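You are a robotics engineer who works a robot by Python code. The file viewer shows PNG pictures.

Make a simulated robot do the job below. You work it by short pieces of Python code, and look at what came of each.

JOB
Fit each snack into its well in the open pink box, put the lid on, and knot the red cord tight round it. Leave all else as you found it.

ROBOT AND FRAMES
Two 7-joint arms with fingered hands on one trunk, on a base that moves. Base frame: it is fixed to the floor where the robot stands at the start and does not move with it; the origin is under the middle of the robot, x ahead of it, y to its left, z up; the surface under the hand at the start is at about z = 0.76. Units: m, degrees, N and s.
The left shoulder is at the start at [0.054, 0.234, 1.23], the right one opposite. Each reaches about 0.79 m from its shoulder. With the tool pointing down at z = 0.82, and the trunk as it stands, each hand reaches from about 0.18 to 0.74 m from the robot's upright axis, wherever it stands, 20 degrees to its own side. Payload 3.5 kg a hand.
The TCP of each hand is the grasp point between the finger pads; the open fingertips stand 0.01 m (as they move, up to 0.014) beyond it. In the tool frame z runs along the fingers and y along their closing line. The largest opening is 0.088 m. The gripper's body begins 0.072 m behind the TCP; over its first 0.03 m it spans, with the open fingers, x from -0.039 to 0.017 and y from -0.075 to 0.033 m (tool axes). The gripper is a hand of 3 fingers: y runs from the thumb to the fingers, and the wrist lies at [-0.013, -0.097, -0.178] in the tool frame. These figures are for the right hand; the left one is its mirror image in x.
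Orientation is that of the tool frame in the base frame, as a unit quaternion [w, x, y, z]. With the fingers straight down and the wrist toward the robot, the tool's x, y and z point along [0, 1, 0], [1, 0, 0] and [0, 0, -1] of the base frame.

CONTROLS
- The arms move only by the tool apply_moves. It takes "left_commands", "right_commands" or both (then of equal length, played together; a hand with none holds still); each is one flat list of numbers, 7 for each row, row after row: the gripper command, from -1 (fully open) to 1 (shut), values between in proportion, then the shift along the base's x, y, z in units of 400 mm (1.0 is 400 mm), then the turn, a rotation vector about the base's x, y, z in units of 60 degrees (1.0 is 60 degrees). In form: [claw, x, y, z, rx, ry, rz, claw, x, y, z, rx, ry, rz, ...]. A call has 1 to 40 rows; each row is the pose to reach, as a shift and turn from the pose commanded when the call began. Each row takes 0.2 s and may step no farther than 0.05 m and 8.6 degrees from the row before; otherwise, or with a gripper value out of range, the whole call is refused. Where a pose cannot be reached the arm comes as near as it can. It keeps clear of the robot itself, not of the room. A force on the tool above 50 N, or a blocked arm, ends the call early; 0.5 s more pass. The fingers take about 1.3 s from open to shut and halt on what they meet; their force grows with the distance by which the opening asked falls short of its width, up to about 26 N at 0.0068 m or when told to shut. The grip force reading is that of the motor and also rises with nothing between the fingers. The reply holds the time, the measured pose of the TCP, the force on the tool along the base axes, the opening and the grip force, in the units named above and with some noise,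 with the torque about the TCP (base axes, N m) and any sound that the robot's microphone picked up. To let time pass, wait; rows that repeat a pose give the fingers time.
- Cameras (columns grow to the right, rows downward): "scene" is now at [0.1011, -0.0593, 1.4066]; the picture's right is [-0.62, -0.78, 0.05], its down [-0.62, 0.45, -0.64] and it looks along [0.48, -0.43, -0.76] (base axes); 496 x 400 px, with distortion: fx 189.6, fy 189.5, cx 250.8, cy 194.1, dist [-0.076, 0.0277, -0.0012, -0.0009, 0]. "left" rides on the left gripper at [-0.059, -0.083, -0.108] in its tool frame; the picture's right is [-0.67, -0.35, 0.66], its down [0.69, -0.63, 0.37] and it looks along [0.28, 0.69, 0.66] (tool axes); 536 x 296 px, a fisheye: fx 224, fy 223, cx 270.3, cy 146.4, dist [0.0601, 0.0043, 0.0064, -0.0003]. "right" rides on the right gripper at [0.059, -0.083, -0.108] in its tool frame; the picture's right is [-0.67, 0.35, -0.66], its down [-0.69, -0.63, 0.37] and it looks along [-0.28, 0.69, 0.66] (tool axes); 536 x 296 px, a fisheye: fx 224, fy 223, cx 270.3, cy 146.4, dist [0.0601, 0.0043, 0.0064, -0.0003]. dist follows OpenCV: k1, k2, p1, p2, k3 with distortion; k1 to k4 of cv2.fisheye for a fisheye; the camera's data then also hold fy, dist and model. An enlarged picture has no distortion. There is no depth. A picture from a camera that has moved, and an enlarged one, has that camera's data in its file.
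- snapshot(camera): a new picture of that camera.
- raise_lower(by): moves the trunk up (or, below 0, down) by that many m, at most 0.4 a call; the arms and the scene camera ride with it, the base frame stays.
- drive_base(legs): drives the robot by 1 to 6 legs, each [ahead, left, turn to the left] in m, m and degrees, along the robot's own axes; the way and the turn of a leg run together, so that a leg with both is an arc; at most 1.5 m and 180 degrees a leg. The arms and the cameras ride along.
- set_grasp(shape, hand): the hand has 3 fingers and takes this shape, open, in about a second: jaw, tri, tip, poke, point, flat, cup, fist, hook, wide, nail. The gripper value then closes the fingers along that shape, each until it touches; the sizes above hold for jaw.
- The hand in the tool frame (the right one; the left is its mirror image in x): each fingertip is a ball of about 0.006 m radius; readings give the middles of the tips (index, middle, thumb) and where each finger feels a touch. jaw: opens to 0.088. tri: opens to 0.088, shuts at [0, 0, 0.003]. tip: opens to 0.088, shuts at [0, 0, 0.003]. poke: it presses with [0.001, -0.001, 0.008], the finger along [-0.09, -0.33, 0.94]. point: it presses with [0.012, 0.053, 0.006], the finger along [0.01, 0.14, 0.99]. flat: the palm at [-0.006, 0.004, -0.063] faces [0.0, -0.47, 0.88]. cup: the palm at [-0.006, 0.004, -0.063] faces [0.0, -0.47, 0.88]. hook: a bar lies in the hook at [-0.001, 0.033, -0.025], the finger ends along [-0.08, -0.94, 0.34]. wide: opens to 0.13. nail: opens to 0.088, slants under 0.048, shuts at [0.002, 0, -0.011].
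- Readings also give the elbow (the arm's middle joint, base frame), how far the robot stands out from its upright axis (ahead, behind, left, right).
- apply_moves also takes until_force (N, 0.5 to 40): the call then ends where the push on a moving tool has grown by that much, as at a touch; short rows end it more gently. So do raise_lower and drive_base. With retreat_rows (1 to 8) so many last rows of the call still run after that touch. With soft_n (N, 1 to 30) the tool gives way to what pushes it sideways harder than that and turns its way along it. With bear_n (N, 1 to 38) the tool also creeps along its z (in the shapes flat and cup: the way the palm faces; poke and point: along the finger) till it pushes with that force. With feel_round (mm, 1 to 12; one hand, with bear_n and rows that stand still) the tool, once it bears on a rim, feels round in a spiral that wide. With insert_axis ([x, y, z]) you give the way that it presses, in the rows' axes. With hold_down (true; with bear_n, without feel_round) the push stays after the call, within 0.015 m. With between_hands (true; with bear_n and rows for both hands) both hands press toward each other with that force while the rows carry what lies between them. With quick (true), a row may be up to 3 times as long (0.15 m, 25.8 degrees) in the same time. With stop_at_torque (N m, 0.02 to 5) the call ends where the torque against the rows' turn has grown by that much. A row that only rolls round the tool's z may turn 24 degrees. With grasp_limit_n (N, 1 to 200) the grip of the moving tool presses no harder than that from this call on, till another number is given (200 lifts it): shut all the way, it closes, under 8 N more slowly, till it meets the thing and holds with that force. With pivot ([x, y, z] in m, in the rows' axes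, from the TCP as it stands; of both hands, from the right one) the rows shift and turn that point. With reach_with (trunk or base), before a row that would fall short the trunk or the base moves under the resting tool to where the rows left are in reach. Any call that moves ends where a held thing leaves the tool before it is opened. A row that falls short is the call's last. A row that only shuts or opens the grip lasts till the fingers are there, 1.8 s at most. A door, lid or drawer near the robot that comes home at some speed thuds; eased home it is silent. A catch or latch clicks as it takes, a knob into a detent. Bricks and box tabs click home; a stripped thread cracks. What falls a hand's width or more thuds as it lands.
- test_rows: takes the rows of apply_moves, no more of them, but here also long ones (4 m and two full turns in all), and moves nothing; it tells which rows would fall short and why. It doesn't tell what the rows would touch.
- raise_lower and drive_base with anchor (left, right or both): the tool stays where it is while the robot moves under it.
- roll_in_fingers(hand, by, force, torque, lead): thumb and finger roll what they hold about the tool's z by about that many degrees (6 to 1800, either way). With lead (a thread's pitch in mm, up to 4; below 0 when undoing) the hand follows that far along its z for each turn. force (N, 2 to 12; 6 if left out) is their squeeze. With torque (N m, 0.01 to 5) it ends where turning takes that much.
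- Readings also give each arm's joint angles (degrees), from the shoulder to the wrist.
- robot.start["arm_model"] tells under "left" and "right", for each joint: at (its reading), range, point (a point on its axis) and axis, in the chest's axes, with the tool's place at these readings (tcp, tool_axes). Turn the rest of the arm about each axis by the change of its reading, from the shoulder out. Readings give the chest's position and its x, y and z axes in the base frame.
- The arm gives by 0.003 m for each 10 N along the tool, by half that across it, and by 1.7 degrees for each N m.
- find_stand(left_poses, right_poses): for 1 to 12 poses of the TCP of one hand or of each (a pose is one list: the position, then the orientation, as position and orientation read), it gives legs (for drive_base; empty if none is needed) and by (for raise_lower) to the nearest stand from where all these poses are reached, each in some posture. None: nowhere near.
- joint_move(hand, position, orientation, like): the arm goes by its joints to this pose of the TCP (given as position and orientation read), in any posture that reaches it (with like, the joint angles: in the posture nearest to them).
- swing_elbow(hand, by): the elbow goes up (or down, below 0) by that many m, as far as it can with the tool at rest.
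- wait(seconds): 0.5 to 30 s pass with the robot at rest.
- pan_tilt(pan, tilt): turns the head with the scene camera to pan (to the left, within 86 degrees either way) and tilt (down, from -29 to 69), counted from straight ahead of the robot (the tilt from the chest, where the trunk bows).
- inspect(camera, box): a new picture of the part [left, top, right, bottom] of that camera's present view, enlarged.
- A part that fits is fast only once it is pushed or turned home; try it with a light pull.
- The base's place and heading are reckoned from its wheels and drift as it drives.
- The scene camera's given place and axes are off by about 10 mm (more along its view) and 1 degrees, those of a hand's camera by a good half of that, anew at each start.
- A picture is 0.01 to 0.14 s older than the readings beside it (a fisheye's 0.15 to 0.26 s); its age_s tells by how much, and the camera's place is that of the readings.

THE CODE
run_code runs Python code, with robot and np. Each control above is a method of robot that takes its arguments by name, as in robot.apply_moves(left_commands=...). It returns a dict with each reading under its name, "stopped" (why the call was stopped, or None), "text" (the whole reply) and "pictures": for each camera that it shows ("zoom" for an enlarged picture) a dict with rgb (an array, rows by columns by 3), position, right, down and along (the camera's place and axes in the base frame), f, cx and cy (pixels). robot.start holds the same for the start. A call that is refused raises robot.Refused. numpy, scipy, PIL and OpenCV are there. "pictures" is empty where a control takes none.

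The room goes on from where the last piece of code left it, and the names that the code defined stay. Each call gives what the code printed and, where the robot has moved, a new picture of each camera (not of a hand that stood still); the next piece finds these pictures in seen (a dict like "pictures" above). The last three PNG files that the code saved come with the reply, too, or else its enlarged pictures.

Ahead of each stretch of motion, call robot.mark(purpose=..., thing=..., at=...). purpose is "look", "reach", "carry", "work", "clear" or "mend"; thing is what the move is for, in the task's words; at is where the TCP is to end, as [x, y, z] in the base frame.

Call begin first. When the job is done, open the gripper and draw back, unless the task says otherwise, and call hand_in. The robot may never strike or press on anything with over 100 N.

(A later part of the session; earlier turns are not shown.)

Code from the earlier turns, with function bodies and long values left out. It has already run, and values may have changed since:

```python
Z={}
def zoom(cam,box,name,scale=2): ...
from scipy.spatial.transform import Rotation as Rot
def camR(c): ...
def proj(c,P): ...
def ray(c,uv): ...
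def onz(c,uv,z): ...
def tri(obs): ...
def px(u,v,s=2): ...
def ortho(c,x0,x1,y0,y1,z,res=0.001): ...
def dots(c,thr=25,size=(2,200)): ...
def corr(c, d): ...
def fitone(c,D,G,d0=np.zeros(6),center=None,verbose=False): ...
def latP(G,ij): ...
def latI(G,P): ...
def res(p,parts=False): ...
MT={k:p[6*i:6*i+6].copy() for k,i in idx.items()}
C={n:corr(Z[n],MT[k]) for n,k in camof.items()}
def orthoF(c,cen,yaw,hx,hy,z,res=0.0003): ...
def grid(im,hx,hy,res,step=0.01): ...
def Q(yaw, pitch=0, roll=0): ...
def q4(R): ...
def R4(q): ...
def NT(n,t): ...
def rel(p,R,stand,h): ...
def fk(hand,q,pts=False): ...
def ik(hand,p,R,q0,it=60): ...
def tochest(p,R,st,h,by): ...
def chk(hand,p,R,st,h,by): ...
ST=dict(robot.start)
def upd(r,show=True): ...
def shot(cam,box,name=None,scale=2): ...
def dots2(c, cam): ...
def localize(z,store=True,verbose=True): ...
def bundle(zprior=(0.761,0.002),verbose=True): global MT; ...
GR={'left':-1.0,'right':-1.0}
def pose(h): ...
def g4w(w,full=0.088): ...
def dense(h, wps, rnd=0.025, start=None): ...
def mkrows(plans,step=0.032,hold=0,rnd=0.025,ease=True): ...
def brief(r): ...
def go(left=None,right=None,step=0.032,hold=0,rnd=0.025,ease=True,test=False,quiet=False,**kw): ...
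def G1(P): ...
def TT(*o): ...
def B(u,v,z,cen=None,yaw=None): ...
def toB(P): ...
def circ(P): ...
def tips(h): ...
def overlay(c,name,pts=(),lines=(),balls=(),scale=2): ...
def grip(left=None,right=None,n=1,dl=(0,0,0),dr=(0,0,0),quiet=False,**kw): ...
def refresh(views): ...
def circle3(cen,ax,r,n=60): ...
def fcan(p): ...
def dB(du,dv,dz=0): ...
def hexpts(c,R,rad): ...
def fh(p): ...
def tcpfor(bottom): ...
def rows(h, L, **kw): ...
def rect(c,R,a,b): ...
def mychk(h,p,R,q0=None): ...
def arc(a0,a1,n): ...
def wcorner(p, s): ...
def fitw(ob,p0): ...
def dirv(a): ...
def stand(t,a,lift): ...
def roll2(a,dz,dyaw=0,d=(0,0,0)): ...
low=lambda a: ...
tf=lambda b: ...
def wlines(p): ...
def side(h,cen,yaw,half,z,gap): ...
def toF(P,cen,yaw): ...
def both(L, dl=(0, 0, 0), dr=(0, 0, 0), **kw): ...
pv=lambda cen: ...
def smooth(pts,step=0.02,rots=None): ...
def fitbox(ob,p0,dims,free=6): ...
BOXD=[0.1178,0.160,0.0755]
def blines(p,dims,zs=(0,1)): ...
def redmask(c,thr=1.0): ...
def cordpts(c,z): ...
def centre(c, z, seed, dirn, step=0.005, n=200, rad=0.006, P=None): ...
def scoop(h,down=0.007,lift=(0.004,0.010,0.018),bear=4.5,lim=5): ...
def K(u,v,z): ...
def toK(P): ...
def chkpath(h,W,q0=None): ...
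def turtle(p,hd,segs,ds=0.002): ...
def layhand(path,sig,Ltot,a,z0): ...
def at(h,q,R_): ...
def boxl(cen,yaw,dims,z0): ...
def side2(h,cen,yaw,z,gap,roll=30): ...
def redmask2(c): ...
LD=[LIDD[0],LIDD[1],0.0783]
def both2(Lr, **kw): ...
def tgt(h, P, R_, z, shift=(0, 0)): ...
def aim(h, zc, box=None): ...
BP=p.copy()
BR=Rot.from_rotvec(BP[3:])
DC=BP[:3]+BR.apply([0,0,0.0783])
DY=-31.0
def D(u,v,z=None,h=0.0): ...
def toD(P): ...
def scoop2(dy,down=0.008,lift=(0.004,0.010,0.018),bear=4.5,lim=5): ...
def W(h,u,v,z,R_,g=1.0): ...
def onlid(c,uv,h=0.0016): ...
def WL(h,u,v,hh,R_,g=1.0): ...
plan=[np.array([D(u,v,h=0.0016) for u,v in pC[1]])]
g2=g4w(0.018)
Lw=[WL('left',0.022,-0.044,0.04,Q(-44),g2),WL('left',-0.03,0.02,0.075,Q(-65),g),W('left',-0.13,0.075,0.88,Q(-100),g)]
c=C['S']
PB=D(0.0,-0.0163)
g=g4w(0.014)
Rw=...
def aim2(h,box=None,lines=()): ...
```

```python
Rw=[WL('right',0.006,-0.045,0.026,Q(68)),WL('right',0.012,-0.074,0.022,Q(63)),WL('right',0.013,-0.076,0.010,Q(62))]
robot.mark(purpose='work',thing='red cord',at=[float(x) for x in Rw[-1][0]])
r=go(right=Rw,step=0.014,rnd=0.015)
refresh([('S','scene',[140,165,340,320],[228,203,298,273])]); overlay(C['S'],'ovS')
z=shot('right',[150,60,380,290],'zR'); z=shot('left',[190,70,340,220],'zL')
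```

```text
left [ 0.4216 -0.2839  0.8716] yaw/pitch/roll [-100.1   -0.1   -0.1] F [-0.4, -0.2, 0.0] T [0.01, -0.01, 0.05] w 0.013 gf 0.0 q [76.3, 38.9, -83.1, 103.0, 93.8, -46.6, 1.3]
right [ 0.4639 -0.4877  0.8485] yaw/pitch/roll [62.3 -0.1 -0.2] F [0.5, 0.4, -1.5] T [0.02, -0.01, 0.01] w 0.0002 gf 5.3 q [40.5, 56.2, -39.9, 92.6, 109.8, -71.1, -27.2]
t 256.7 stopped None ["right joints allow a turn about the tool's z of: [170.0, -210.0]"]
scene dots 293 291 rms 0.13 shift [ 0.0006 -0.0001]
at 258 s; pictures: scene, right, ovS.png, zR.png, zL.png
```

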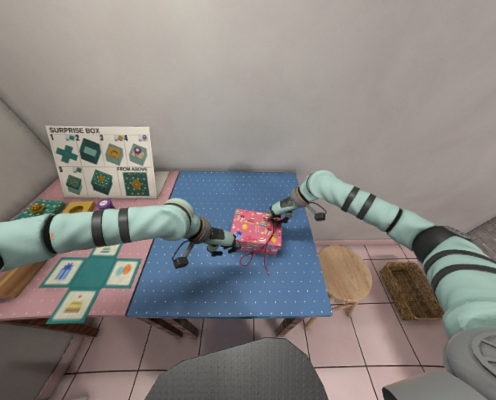

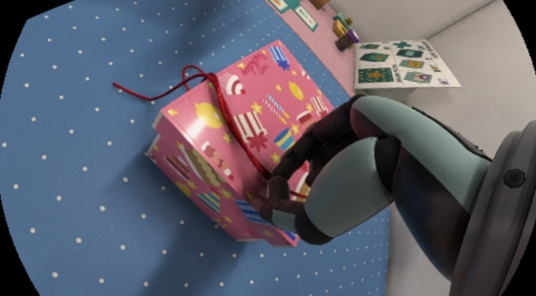

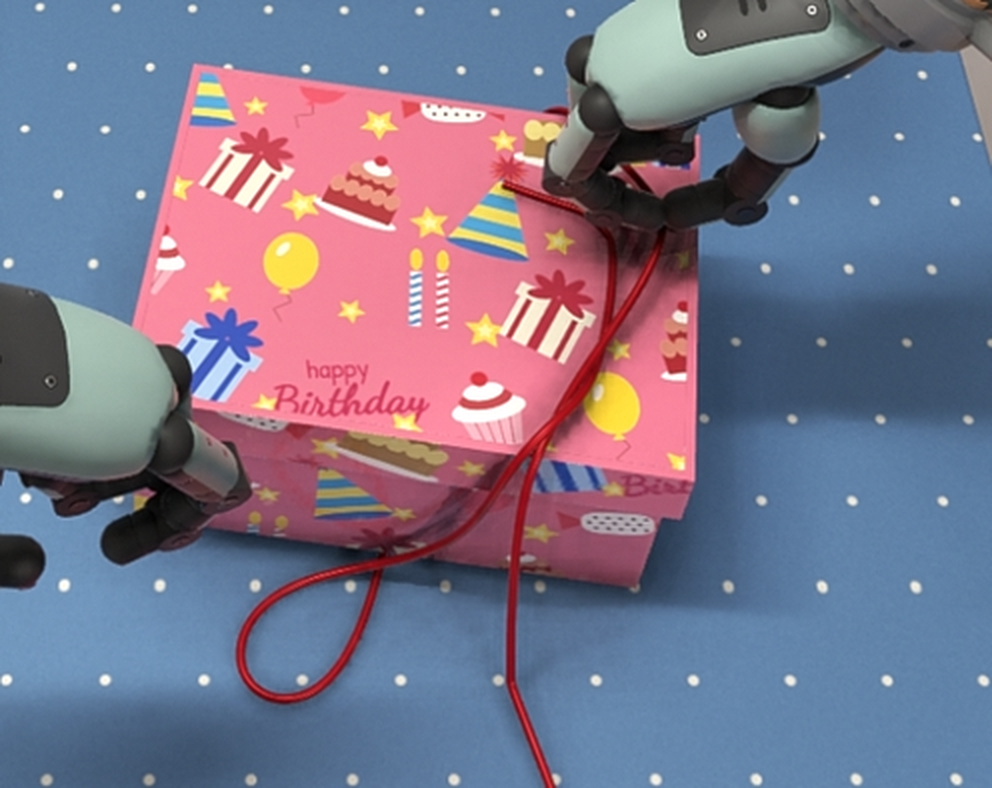

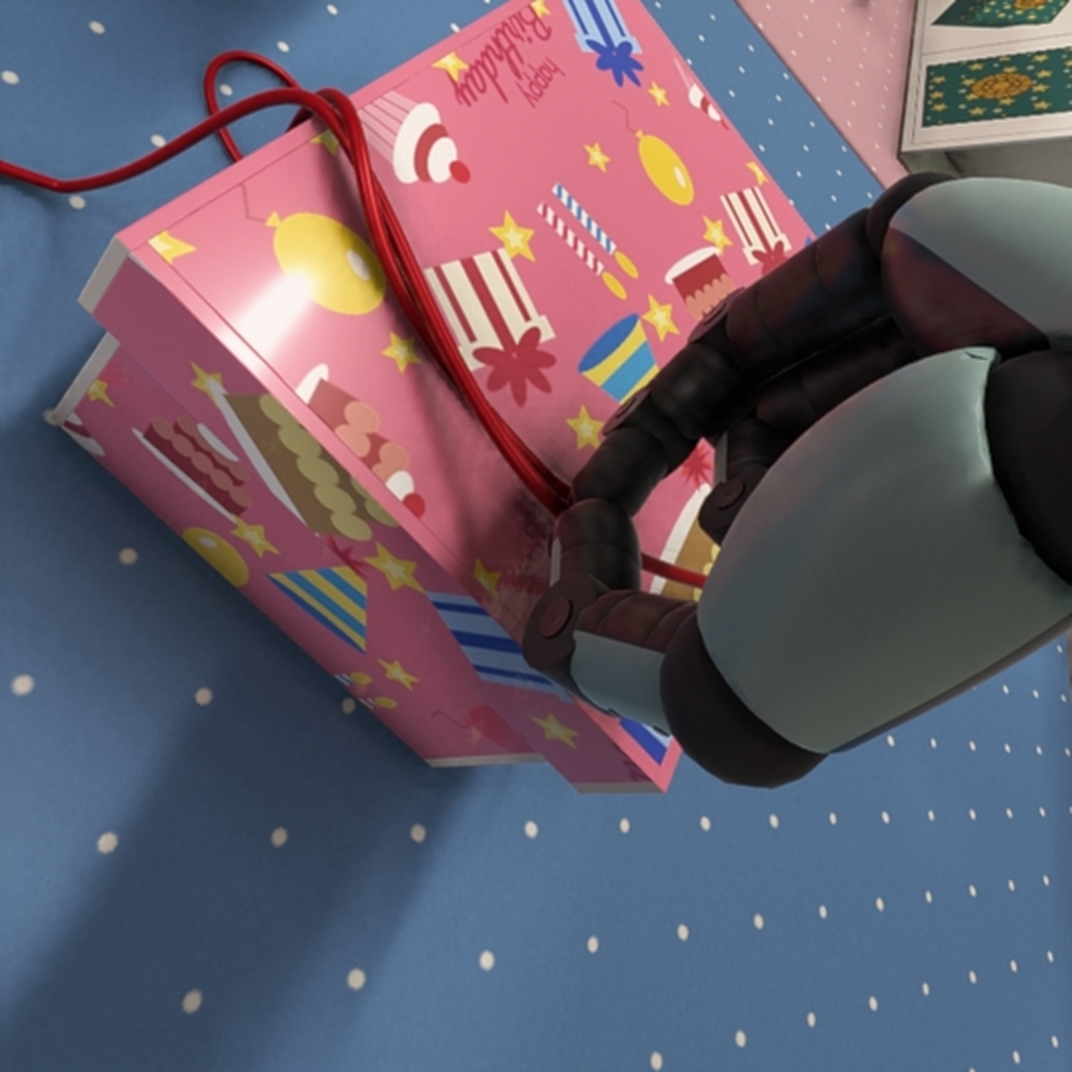

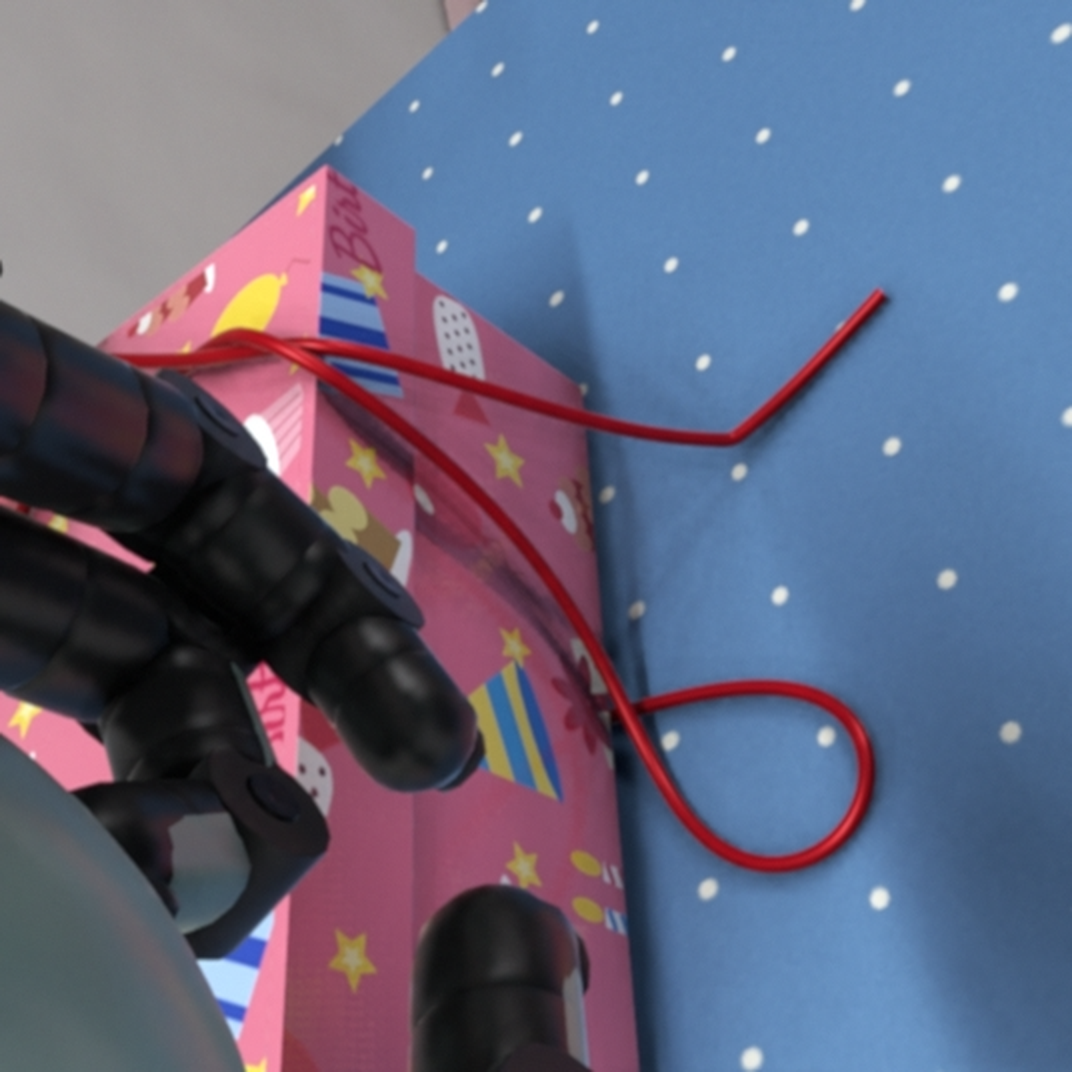

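```python
robot.mark(purpose='clear',thing='red cord',at=[float(x) for x in D(0.02,-0.06,0.89)])
g2=g4w(0.016)
r=grip(right=g2,n=1,quiet=True,grasp_limit_n=8)
r=go(right=[WL('right',0.013,-0.076,0.034,Q(58),g2),WL('right',0.018,-0.062,0.055,Q(30),g4w(0.014))],step=0.026,rnd=0.02)
refresh([('S','scene',[140,165,340,320],[228,203,298,273]),('R','right',[30,0,330,296],[130,110,316,296])]); overlay(C['S'],'ovS'); overlay(C['R'],'ovR')
```

```text
left [ 0.4215 -0.2839  0.8716] yaw/pitch/roll [-100.1   -0.1   -0.1] F [0.1, -0.2, 0.8] T [0.01, 0.07, 0.0] w 0.013 gf 0.2 q [76.3, 38.9, -83.1, 102.9, 93.8, -46.6, 1.2]
right [ 0.4756 -0.4806  0.8953] yaw/pitch/roll [30.   0.3  0.3] F [0.4, 0.3, 0.2] T [0.0, -0.01, 0.02] w 0.0157 gf 0.1 q [41.7, 61.9, -41.2, 107.8, 83.4, -64.0, 23.1]
t 261.0 stopped None ["right joints allow a turn about the tool's z of: [90.0, -250.0]"]
scene dots 277 274 rms 0.12 shift [ 0.0006 -0.0001]
right dots 128 128 rms 0.19 shift [-0.0027 -0.0029]
at 261 s; pictures: scene, right, ovS.png, ovR.png
```

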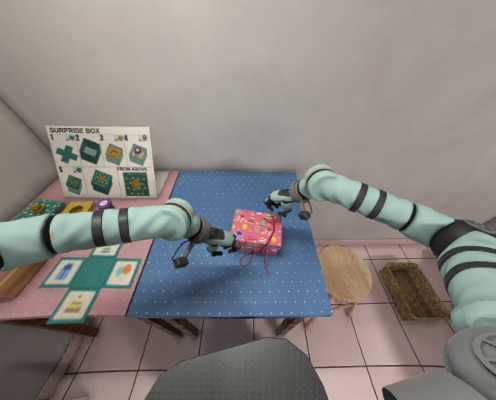

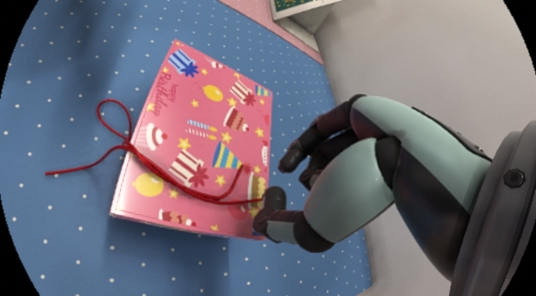

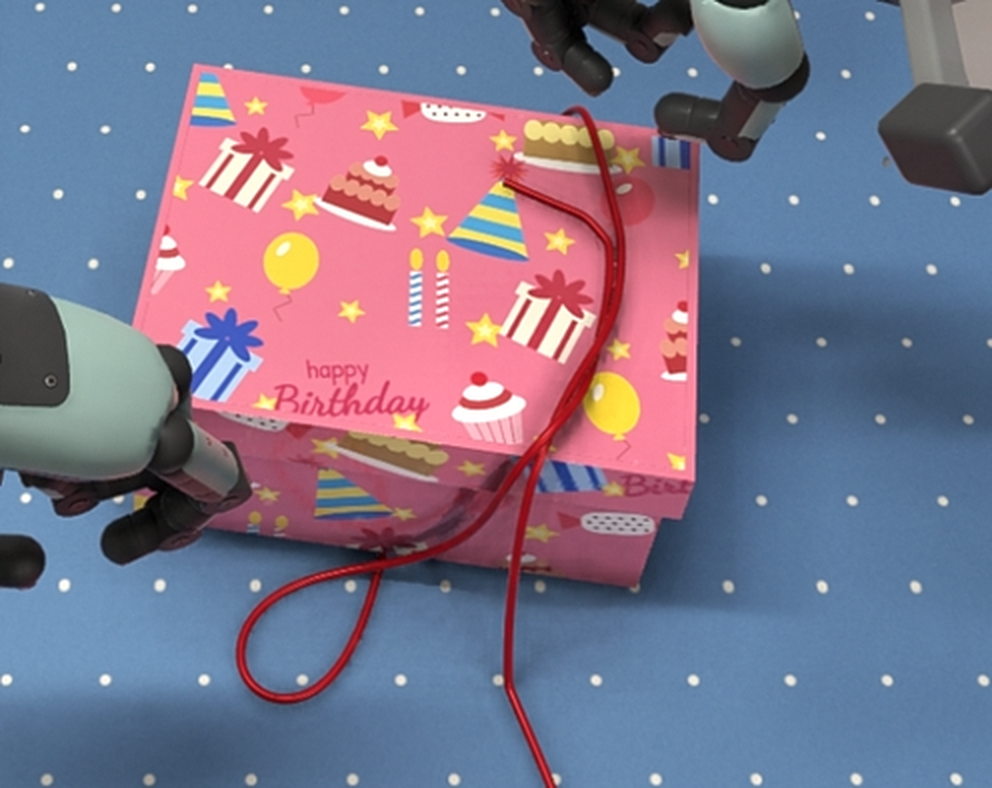

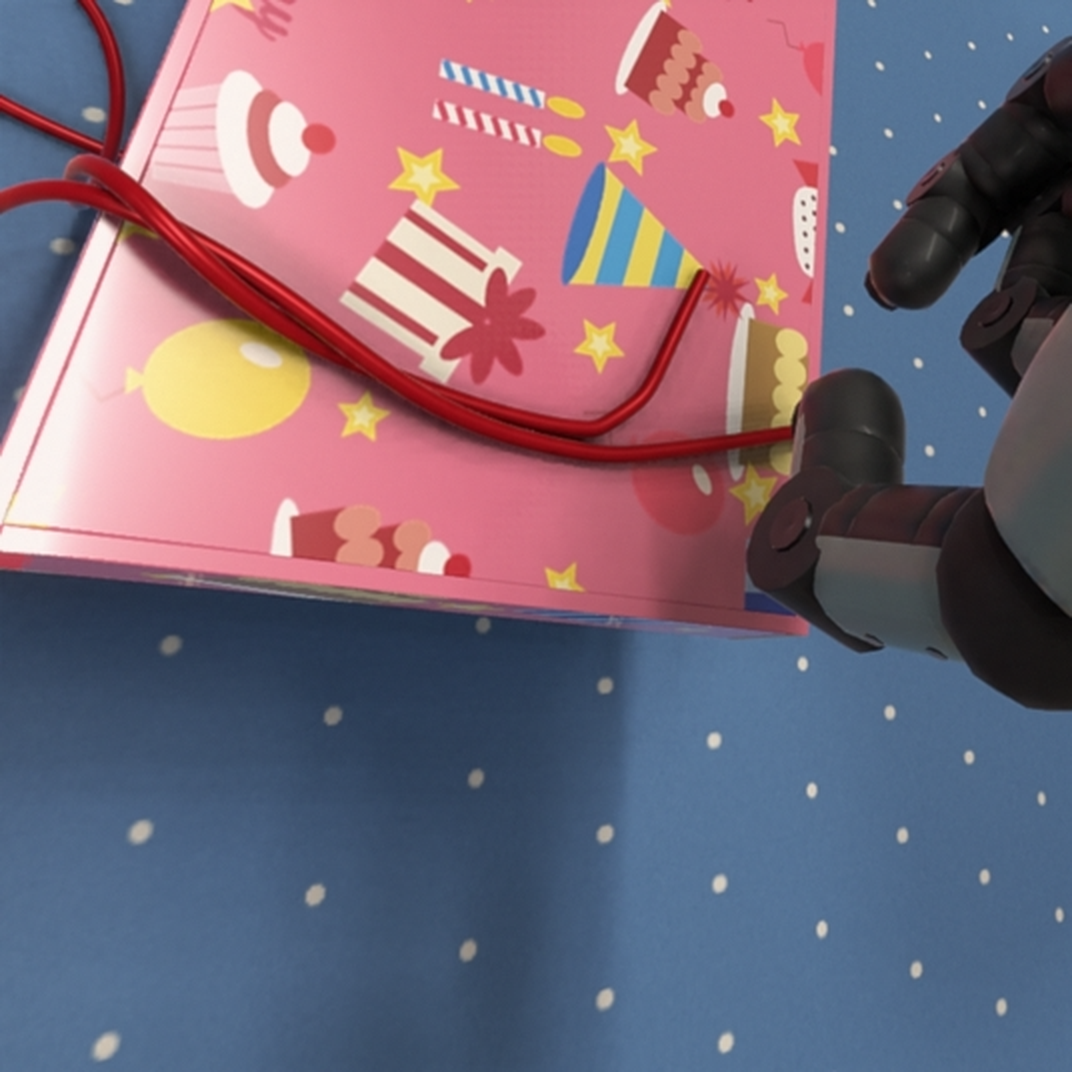

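```python
ob=[('S',(1,1,1),194,65),('S',(-1,-1,1),695,479),('R',(1,-1,1),809,632),('R',(-1,-1,1),-8,568)]
refresh([('R2','right',[30,0,330,296],[90,20,290,250])]); overlay(C['R2'],'ovR2')
z=shot('right',[120,135,220,215],'zR')
```

```text
right dots 126 124 rms 0.19 shift [-0.0028 -0.0031]
at 261 s; pictures: ovR2.png, zR.png
```

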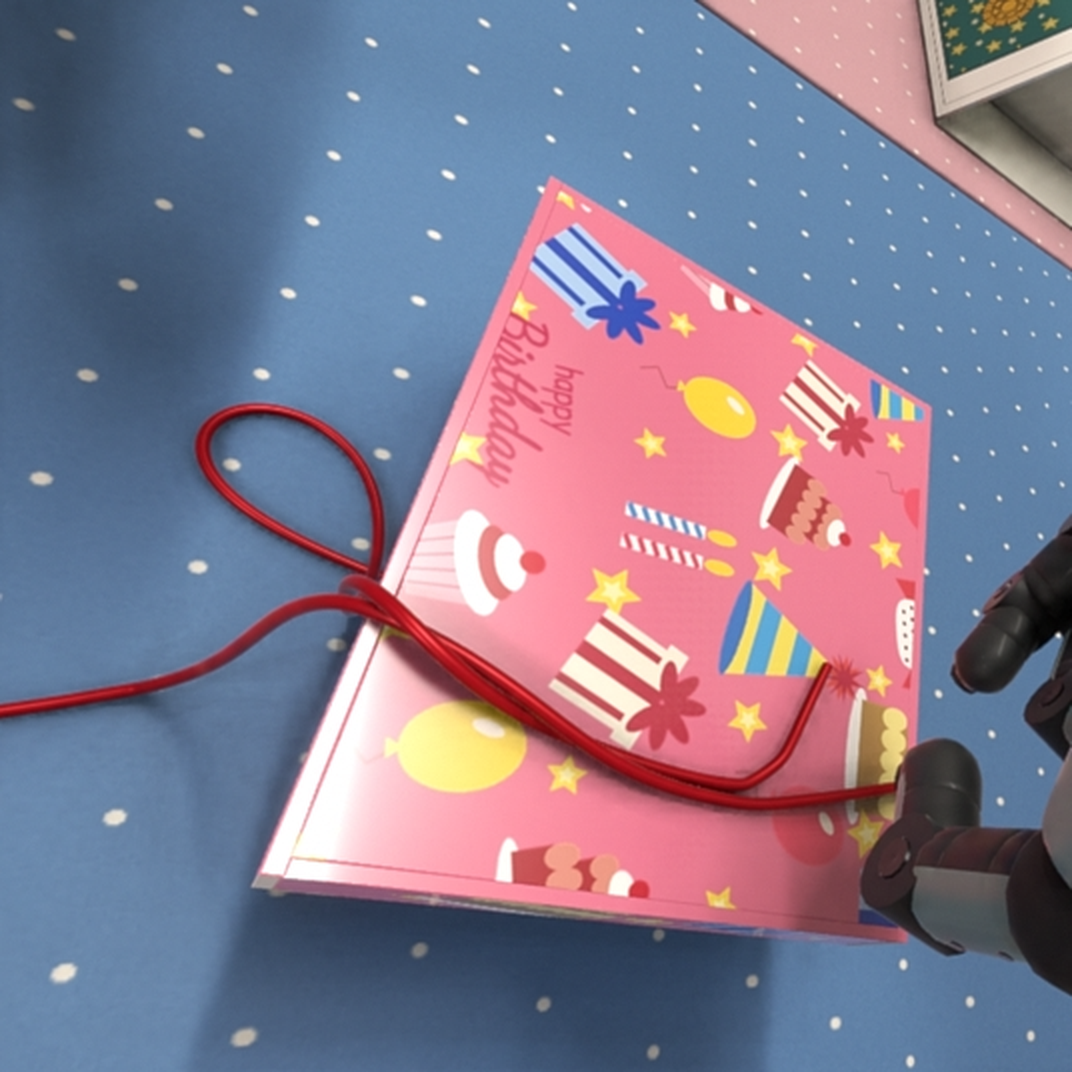

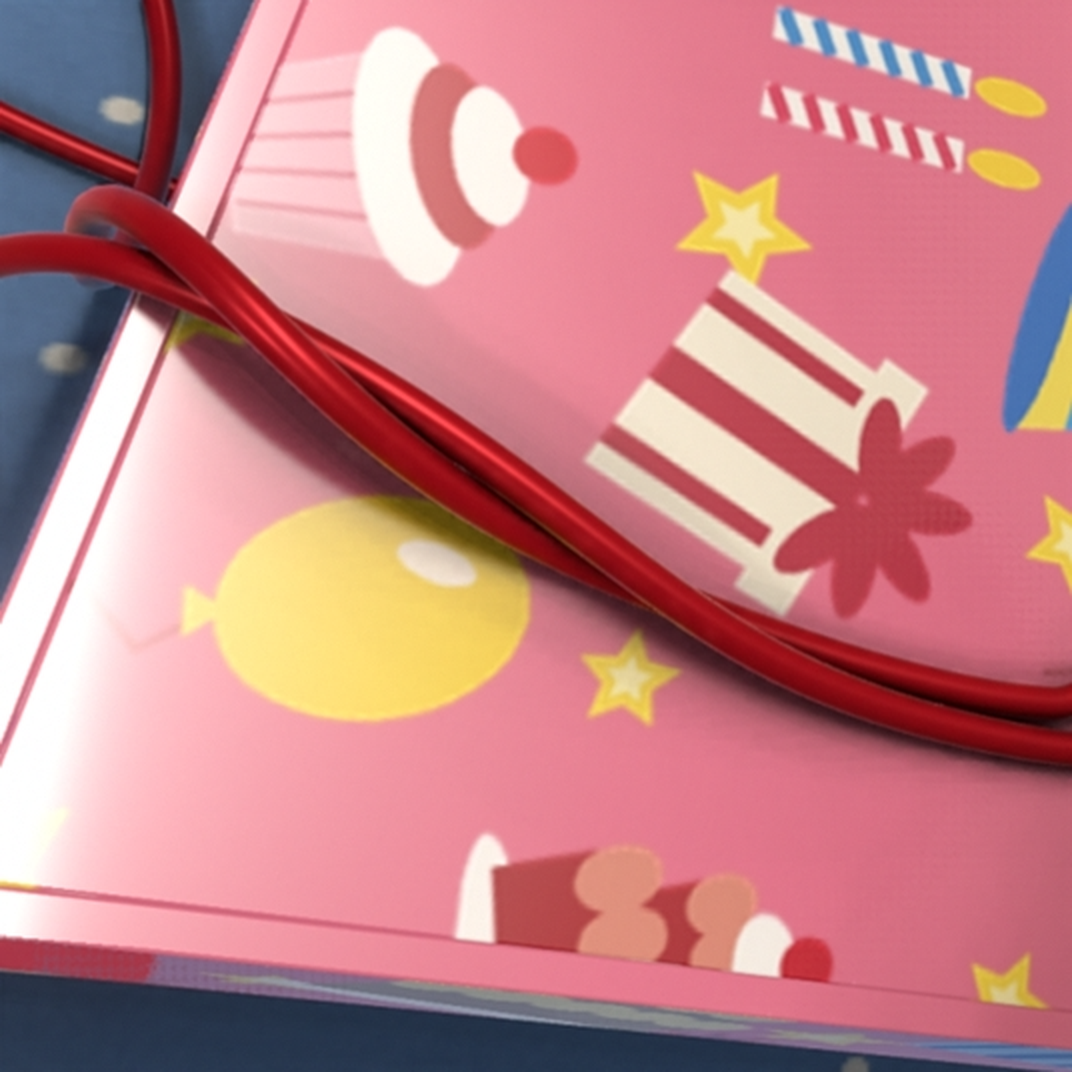

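```python
ob=[('S',(1,1,1),194,65),('S',(-1,-1,1),695,479),('R2',(-1,1,1),553,177),('R2',(1,1,1),931,406),('R2',(1,-1,1),906,934)]
def setbox(ob):
    global BP,BR,DC,DY,SL
    BP=fitbox(ob,BP,LD); BR=Rot.from_rotvec(BP[3:]); DC=BP[:3]+BR.apply([0,0,0.0783]); e=BR.as_euler('ZYX',degrees=True); DY=e[0]; SL=np.tan(np.radians(e[2])); print('lid centre',np.round(DC,4),'slope',round(SL,4))
setbox(ob)
def D(u,v,z=None,h=0.0):
    q=B(u,v,0,DC,DY); q[2]=(DC[2]+v*SL+h) if z is None else z; return q
def WL(h,u,v,hh,R_,g=1.0): return W(h,u,v,DC[2]+v*SL+hh,R_,g)
def onlid(c,uv,h=0.0016):
    uv=np.atleast_2d(uv); n=BR.apply([0,0,1]); d=ray(c,uv); t=((DC+n*h-c['position'])@n)/(d@n); return toD(c['position']+d*t[:,None])
print('A',np.round(onlid(C['R'],[px(703,272),px(677,330),px(651,388),px(600,427),px(500,413)]),4))
print('A S',np.round(onlid(C['S'],[px(505,183),px(545,199),px(585,216),px(608,245)]),4))
print('B',np.round(onlid(C['R'],[px(500,435),px(610,453),px(700,444),px(790,432)]),4))
refresh([('L','left',[150,0,480,296],[230,70,340,180])]); overlay(C['L'],'ovL')
overlay(C['S'],'ovS',lines=blines(BP,LD,(1,))+blines(BP,[BOXD[0],BOXD[1],0.0755],(0,)))
```

```text
res mm 0.62 1.41 origin [ 0.4886 -0.4177  0.7654] ypr [-32.0273   0.3063   2.5398]
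lid centre [ 0.4871 -0.4208  0.8436] slope 0.0444
A [[ 0.0317 -0.0214  0.8441]
 [ 0.0274 -0.0345  0.8435]
 [ 0.0233 -0.0466  0.843 ]
 [ 0.0144 -0.0554  0.8427]
 [-0.0036 -0.0565  0.8427]]
A S [[ 0.0307 -0.0231  0.844 ]
 [ 0.0266 -0.0361  0.8435]
 [ 0.0222 -0.0491  0.8429]
 [ 0.0124 -0.0567  0.8426]]
B [[-0.003  -0.06    0.8426]
 [ 0.0169 -0.0594  0.8425]
 [ 0.0349 -0.0546  0.8426]
 [ 0.0555 -0.0485  0.8428]]
left dots 140 138 rms 0.21 shift [-0.0006  0.0006]
at 261 s; pictures: ovL.png, ovS.png
```

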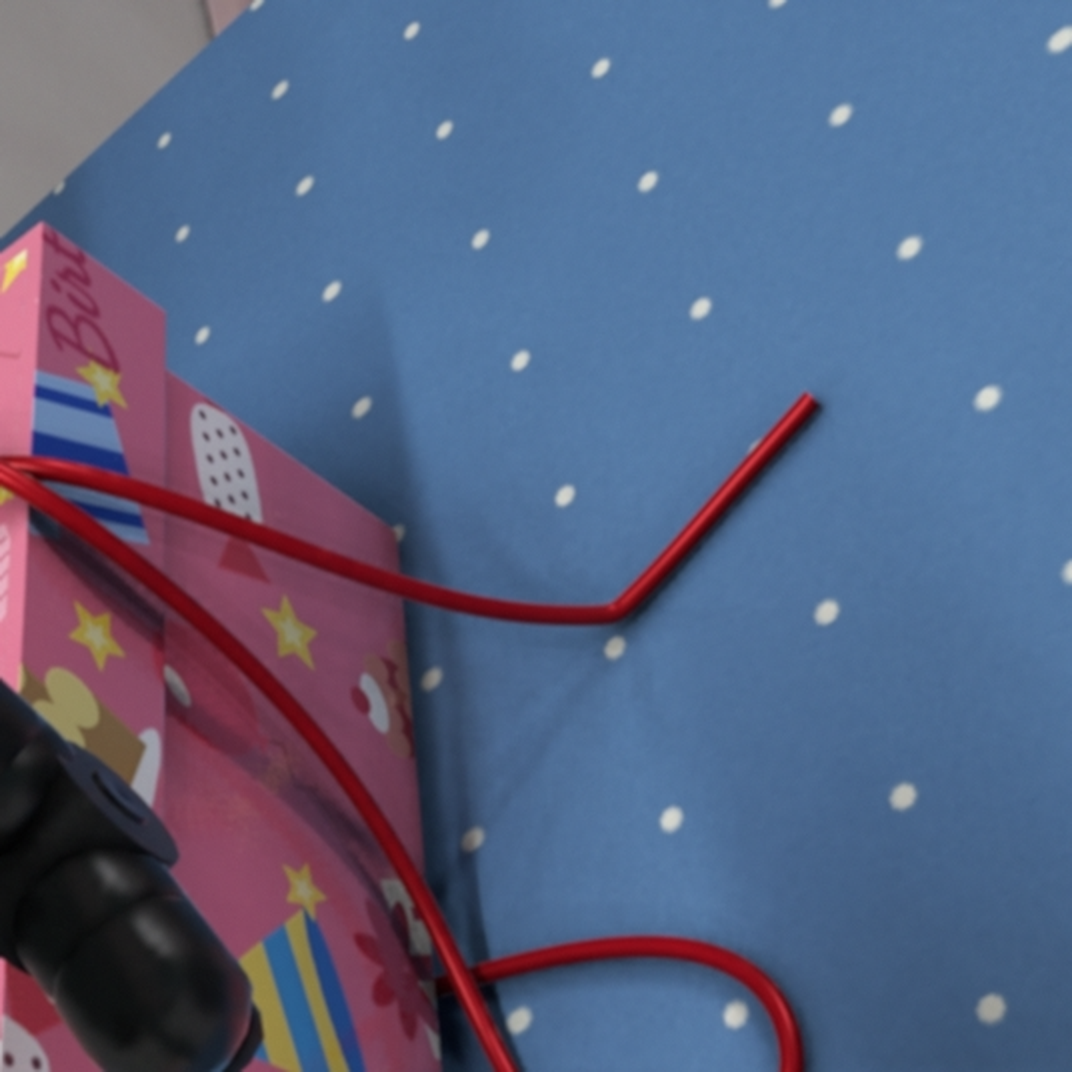

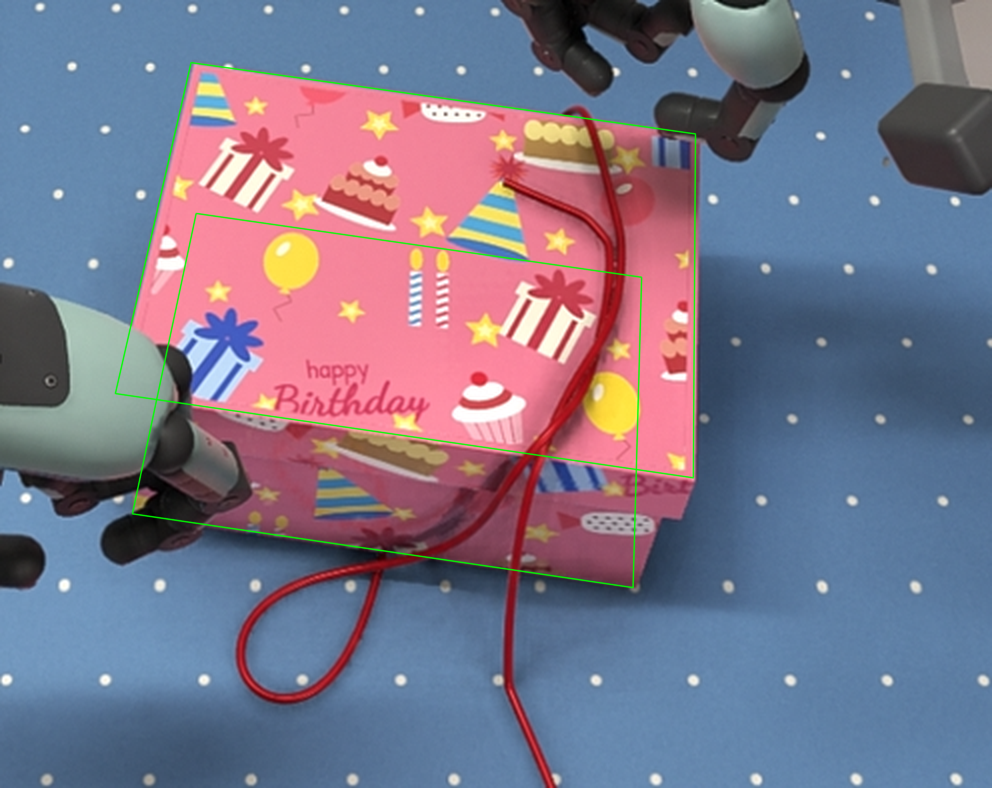

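```python
Bk,Bt=onz(C['L'],np.array([px(615,612),px(812,400)]),0.7646); print(np.round(toD(np.array([Bk,Bt])),4),np.linalg.norm(Bk-Bt))
dB_=(Bk-Bt)/np.linalg.norm(Bk-Bt); PBt=Bt+dB_*0.027; yL=np.degrees(np.arctan2(dB_[1],dB_[0]))-90; print('left yaw',yL,toD(PBt))
PA=D(0.0262,-0.0372); yR=DY+72+90; g=g4w(0.014); zl=DC[2]-0.0372*SL
Lw=[(tgt('left',PBt,Q(yL),0.83)+[-0.01,0.02,0],Q(yL),g),(tgt('left',PBt,Q(yL),0.79),Q(yL),g),(tgt('left',PBt,Q(yL),0.765),Q(yL),g)]
Rw=[(tgt('right',PA,Q(yR),zl+0.04,(-0.001,-0.0015)),Q(yR-15),g),(tgt('right',PA,Q(yR),zl+0.003,(-0.001,-0.0015)),Q(yR),g)]
t_=go(left=Lw,right=Rw,test=True); chkpath('left',Lw); chkpath('right',Rw)
```

```text
[[-0.0974 -0.0396  0.7646]
 [-0.1328 -0.056   0.7646]] 0.03909038893202373
left yaw -97.2473955444774 [[-0.1083 -0.0447  0.7646]]
19 rows: every row is in reach
left fingertips at the last pose, as now bent (base frame): [[0.369, -0.416, 0.776], [0.38, -0.401, 0.805], [0.372, -0.39, 0.777]]
right fingertips at the last pose, as now bent (base frame): [[0.481, -0.452, 0.855], [0.499, -0.459, 0.885], [0.499, -0.474, 0.856]]
left [-0.126 -0.027  0.83 ] err 0.0001 q [ 76.  18. -87.  91.  77. -45.  19.] elb [ 0.419 -0.013  1.087]
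left [-0.108 -0.04   0.79 ] err 0.0001 q [ 73.  12. -88.  78.  80. -41.  10.] elb [ 0.403 -0.037  1.064]
left [-0.108 -0.04   0.765] err 0.0 q [ 71.  10. -89.  74.  80. -39.   6.] elb [ 0.394 -0.041  1.05 ]
right [ 0.025 -0.037  0.882] err 0.0001 q [  63.   42.  -50.   63.  142. -114.  -61.] elb [ 0.263 -0.598  1.085]
right [ 0.025 -0.037  0.845] err 0.0 q [  64.   34.  -53.   50.  142. -124.  -74.] elb [ 0.283 -0.563  1.074]
at 261 s; pictures: scene
```

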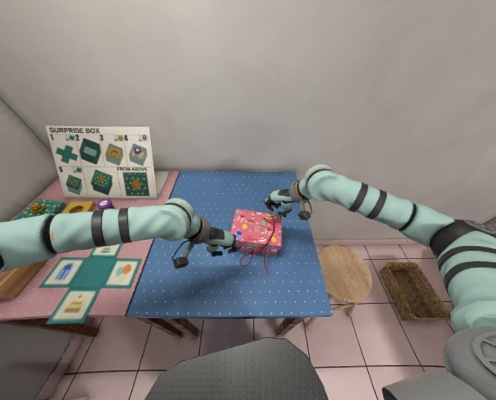

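```python
PBt=Bt+dB_*0.019; RL=Q(-106,0,5)
def tg(h,P,R_,z,shift=(0,0)):
    off=np.array([-0.002 if h=='left' else 0.002,-0.001,-0.006]); return np.r_[P[:2]-R_.apply(off)[:2]-np.array(shift),z]
Lw=[(tg('left',PBt,RL,0.835)+dirv(DY+180)*0.016+dirv(DY+90)*0.012,RL,g),(tg('left',PBt,RL,0.795)+dirv(DY+180)*0.004,RL,g),(tg('left',PBt,RL,0.766),RL,g)]
robot.mark(purpose='reach',thing='red cord',at=[float(x) for x in Rw[-1][0]])
r=go(left=Lw,right=Rw,step=0.03,hold=1)
aim('left',0.7646); aim2('right')
refresh([('S','scene',[140,165,340,320],[215,195,305,285])]); overlay(C['S'],'ovS')
```

```text
left [ 0.3637 -0.403   0.7672] yaw/pitch/roll [-105.8    0.     4.7] F [-0.5, 0.7, 0.1] T [0.0, 0.0, 0.03] w 0.013 gf 0.1 q [70.4, 10.4, -89.0, 77.3, 77.9, -39.4, -1.0]
right [ 0.4919 -0.4627  0.8453] yaw/pitch/roll [129.7  -0.2  -0.4] F [-0.3, 0.3, 0.1] T [0.03, 0.01, -0.03] w 0.0157 gf 0.1 q [63.2, 34.2, -50.2, 52.1, 140.3, -124.3, -72.4]
t 265.5 stopped None ["left joints allow a turn about the tool's z of: [60.0, -90.0]", "right joints allow a turn about the tool's z of: [220.0, -140.0]"]
left dots 44 44 rms 0.39 shift [-0.001   0.0007]
-0.018 0.0016 | -0.012 0.0012 | -0.006 0.0001 | 0 -0.001 | 0.006 -0.0007 | tips z [0.7774 0.7783]
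right dots 141 141 rms 0.2 shift [-0.0011 -0.002 ]
tips in D [[ 0.0137 -0.0324  0.8541]
 [ 0.0384 -0.0401  0.8554]]
scene dots 282 282 rms 0.12 shift [ 0.0006 -0.0001]
at 266 s; pictures: scene, right, left, ovL.png, ovR.png, ovS.png
```

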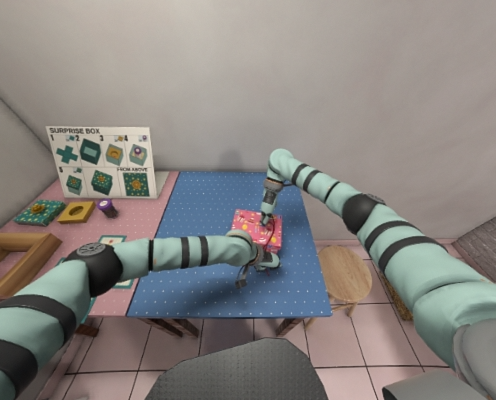

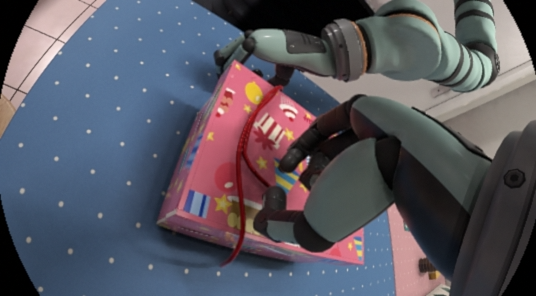

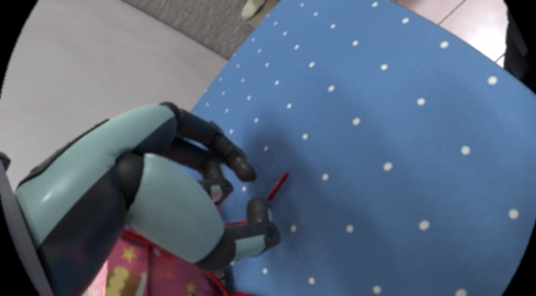

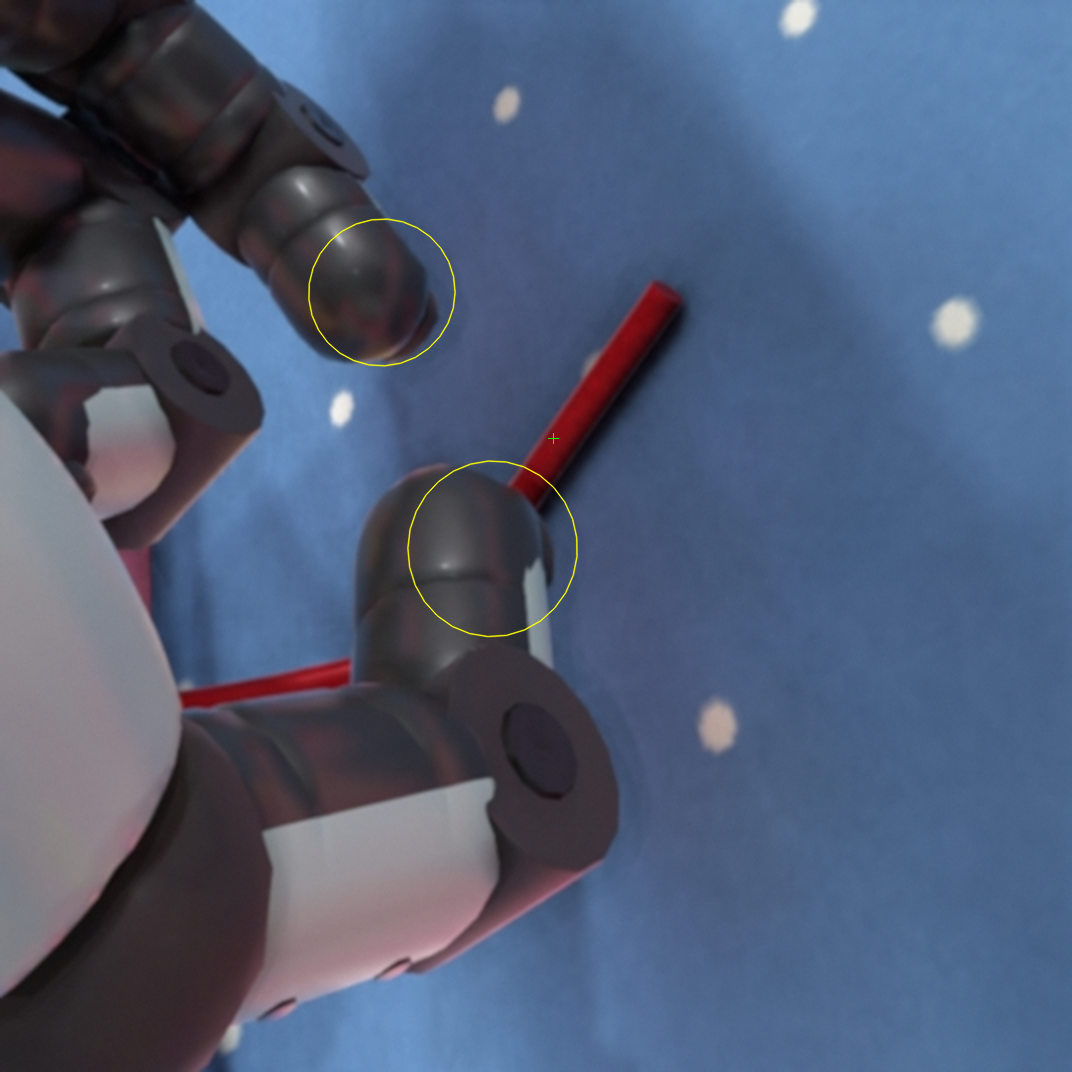

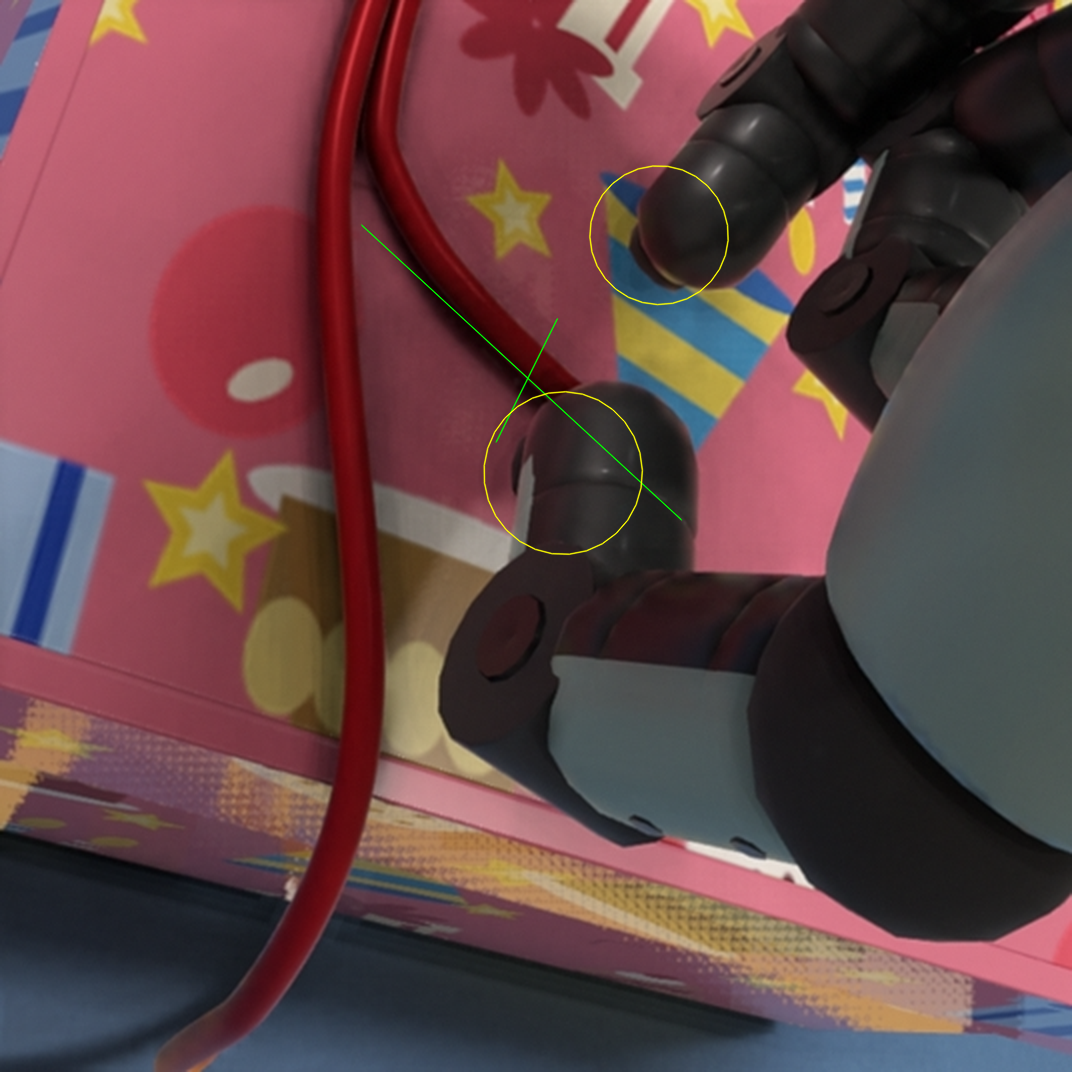

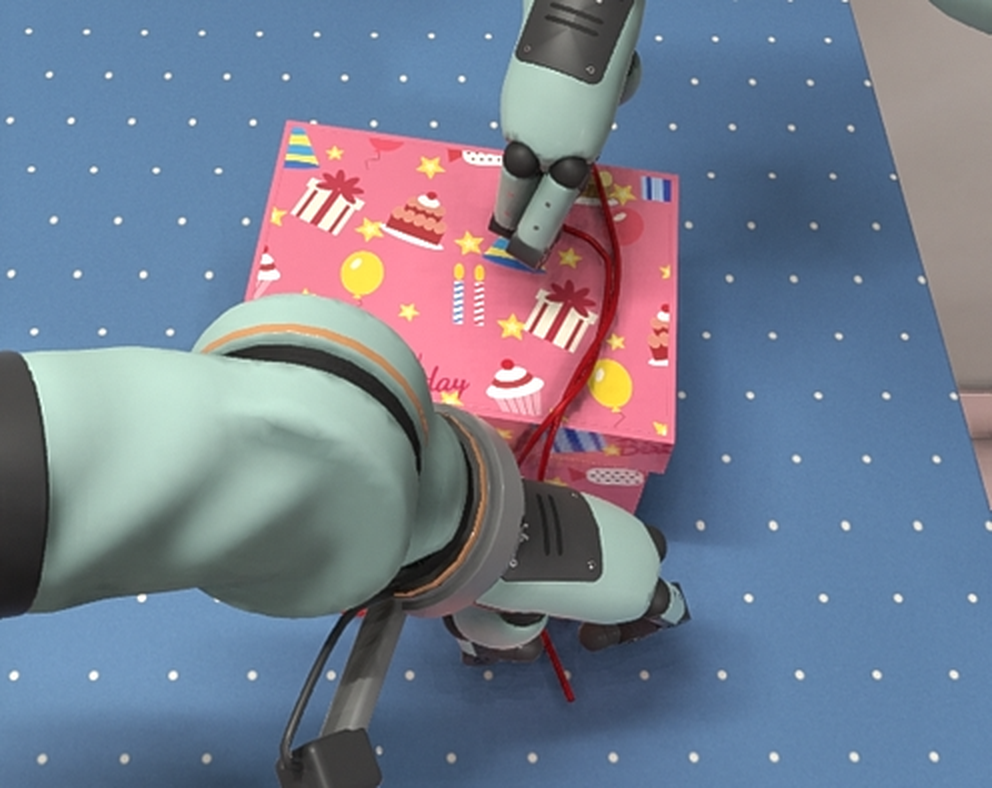

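```python
def scoop2(d,lift=(0.004,0.010,0.018),bear=4.5,lim=5):
    # d: hand -> (dx, dy in the tool frame, way down)
    def call(fn,**kw):
        a={h+'_commands':[float(x) for row in fn(h) for x in row] for h in d}
        r=upd(robot.apply_moves(**a,**kw),False); brief(r); print({h:ST[h+'_fingertips'] for h in d}); return r
    sh={h:pose(h)[1].apply([d[h][0],d[h][1],0])*[1,1,0] for h in d}
    call(lambda h:[[GR[h],*((sh[h]+[0,0,-d[h][2]*k])/0.4),0,0,0] for k in (0.45,1,1,1,1)],bear_n=bear)
    call(lambda h:[[1,0,0,0,0,0,0]]*3,bear_n=4,grasp_limit_n=lim)
    for h in d: GR[h]=1.0
    if lift: call(lambda h:[[1,0,0,z/0.4,0,0,0] for z in lift])
scoop2({'left':(0.001,-0.001,0.0105),'right':(0.0035,0.0012,0.0095)})
z=shot('left',[205,135,335,265],'zL'); z=shot('right',[201,115,351,265],'zR')
```

```text
left [ 0.3661 -0.401   0.7544] yaw/pitch/roll [-105.8    0.2    4.8] F [-1.1, -0.3, 4.3] T [-0.03, 0.02, 0.01] w 0.0143 gf 0.0 q [69.1, 9.7, -89.3, 74.9, 78.6, -38.1, -3.8]
right [ 0.4877 -0.4632  0.8325] yaw/pitch/roll [129.7  -0.2  -0.4] F [-0.1, 0.4, 2.3] T [0.01, 0.04, -0.01] w 0.0115 gf 0.1 q [62.0, 33.6, -49.9, 51.6, 138.7, -123.3, -73.9]
t 267.0 stopped None ['left_mean force: [0.02, -0.7, 5.54]', 'left_touch: [[-0.0052, 0.0091, -0.0047], -, [-0.0066, -0.0102, -0.0043]]', 'right_mean force: [-0.79, -0.06, 4.47]', 'right_touch: [[0.0065, 0.0111, -0.0067], -, -]', "left joints allow a turn about the tool's z of: [60.0, -80.0]", "right joints allow a turn about the tool's z of: [230.0, -140.0]"]
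{'left': [[-0.0023, 0.013, -0.0112], [0.0067, -0.0033, -0.0394], [-0.0022, -0.0133, -0.0113]], 'right': [[0.0029, 0.008, -0.0132], [-0.0081, -0.0032, -0.0438], [0.0021, -0.0089, -0.0132]]}
left [ 0.3663 -0.401   0.7549] yaw/pitch/roll [-105.8    0.2    4.8] F [-0.1, -0.1, 5.3] T [0.04, 0.05, -0.04] w 0.0 gf 5.1 q [69.2, 9.7, -89.3, 74.9, 78.6, -38.2, -3.8]
right [ 0.4886 -0.4632  0.8352] yaw/pitch/roll [129.6  -0.2  -0.4] F [-2.1, -0.1, 5.9] T [-0.01, 0.0, -0.01] w 0.0001 gf 4.9 q [62.1, 33.7, -49.9, 51.7, 138.9, -123.4, -73.6]
t 268.6 stopped None ['left_mean force: [-0.12, -0.58, 5.12]', 'left_touch: [[-0.0061, 0.0043, -0.0051], -, [-0.0057, -0.0035, -0.0045]]', 'right_mean force: [-0.37, 0.03, 4.86]', 'right_touch: [[0.0047, 0.0065, -0.0046], -, [-0.0012, -0.0025, -0.0047]]', "left joints allow a turn about the tool's z of: [60.0, -80.0]", "right joints allow a turn about the tool's z of: [230.0, -140.0]"]
{'left': [[-0.004, 0.0043, -0.0108], [0.0066, -0.0023, -0.0401], [-0.0019, -0.0061, -0.0105]], 'right': [[0.0027, 0.0036, -0.0115], [-0.0067, -0.0028, -0.042], [0.0019, -0.0061, -0.0115]]}
left [ 0.3658 -0.4008  0.7709] yaw/pitch/roll [-105.6    0.     4.9] F [0.4, 0.8, 0.2] T [0.01, 0.04, -0.03] w 0.0 gf 4.7 q [70.7, 11.0, -88.6, 78.1, 78.1, -40.0, -0.6]
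right [ 0.4878 -0.464   0.8517] yaw/pitch/roll [129.7  -0.3  -0.4] F [-0.3, 0.2, 0.5] T [0.01, 0.0, -0.01] w 0.0001 gf 5.0 q [62.7, 35.7, -50.2, 55.1, 141.3, -124.5, -70.6]
t 269.7 stopped None ["left joints allow a turn about the tool's z of: [60.0, -90.0]", "right joints allow a turn about the tool's z of: [220.0, -140.0]"]
{'left': [[-0.0029, 0.0026, -0.0097], [0.007, -0.0025, -0.0478], [-0.0019, -0.0061, -0.0105]], 'right': [[0.003, 0.0034, -0.01], [-0.0067, -0.0025, -0.0481], [0.0019, -0.0061, -0.0115]]}
at 270 s; pictures: scene, right, left, zL.png, zR.png
```

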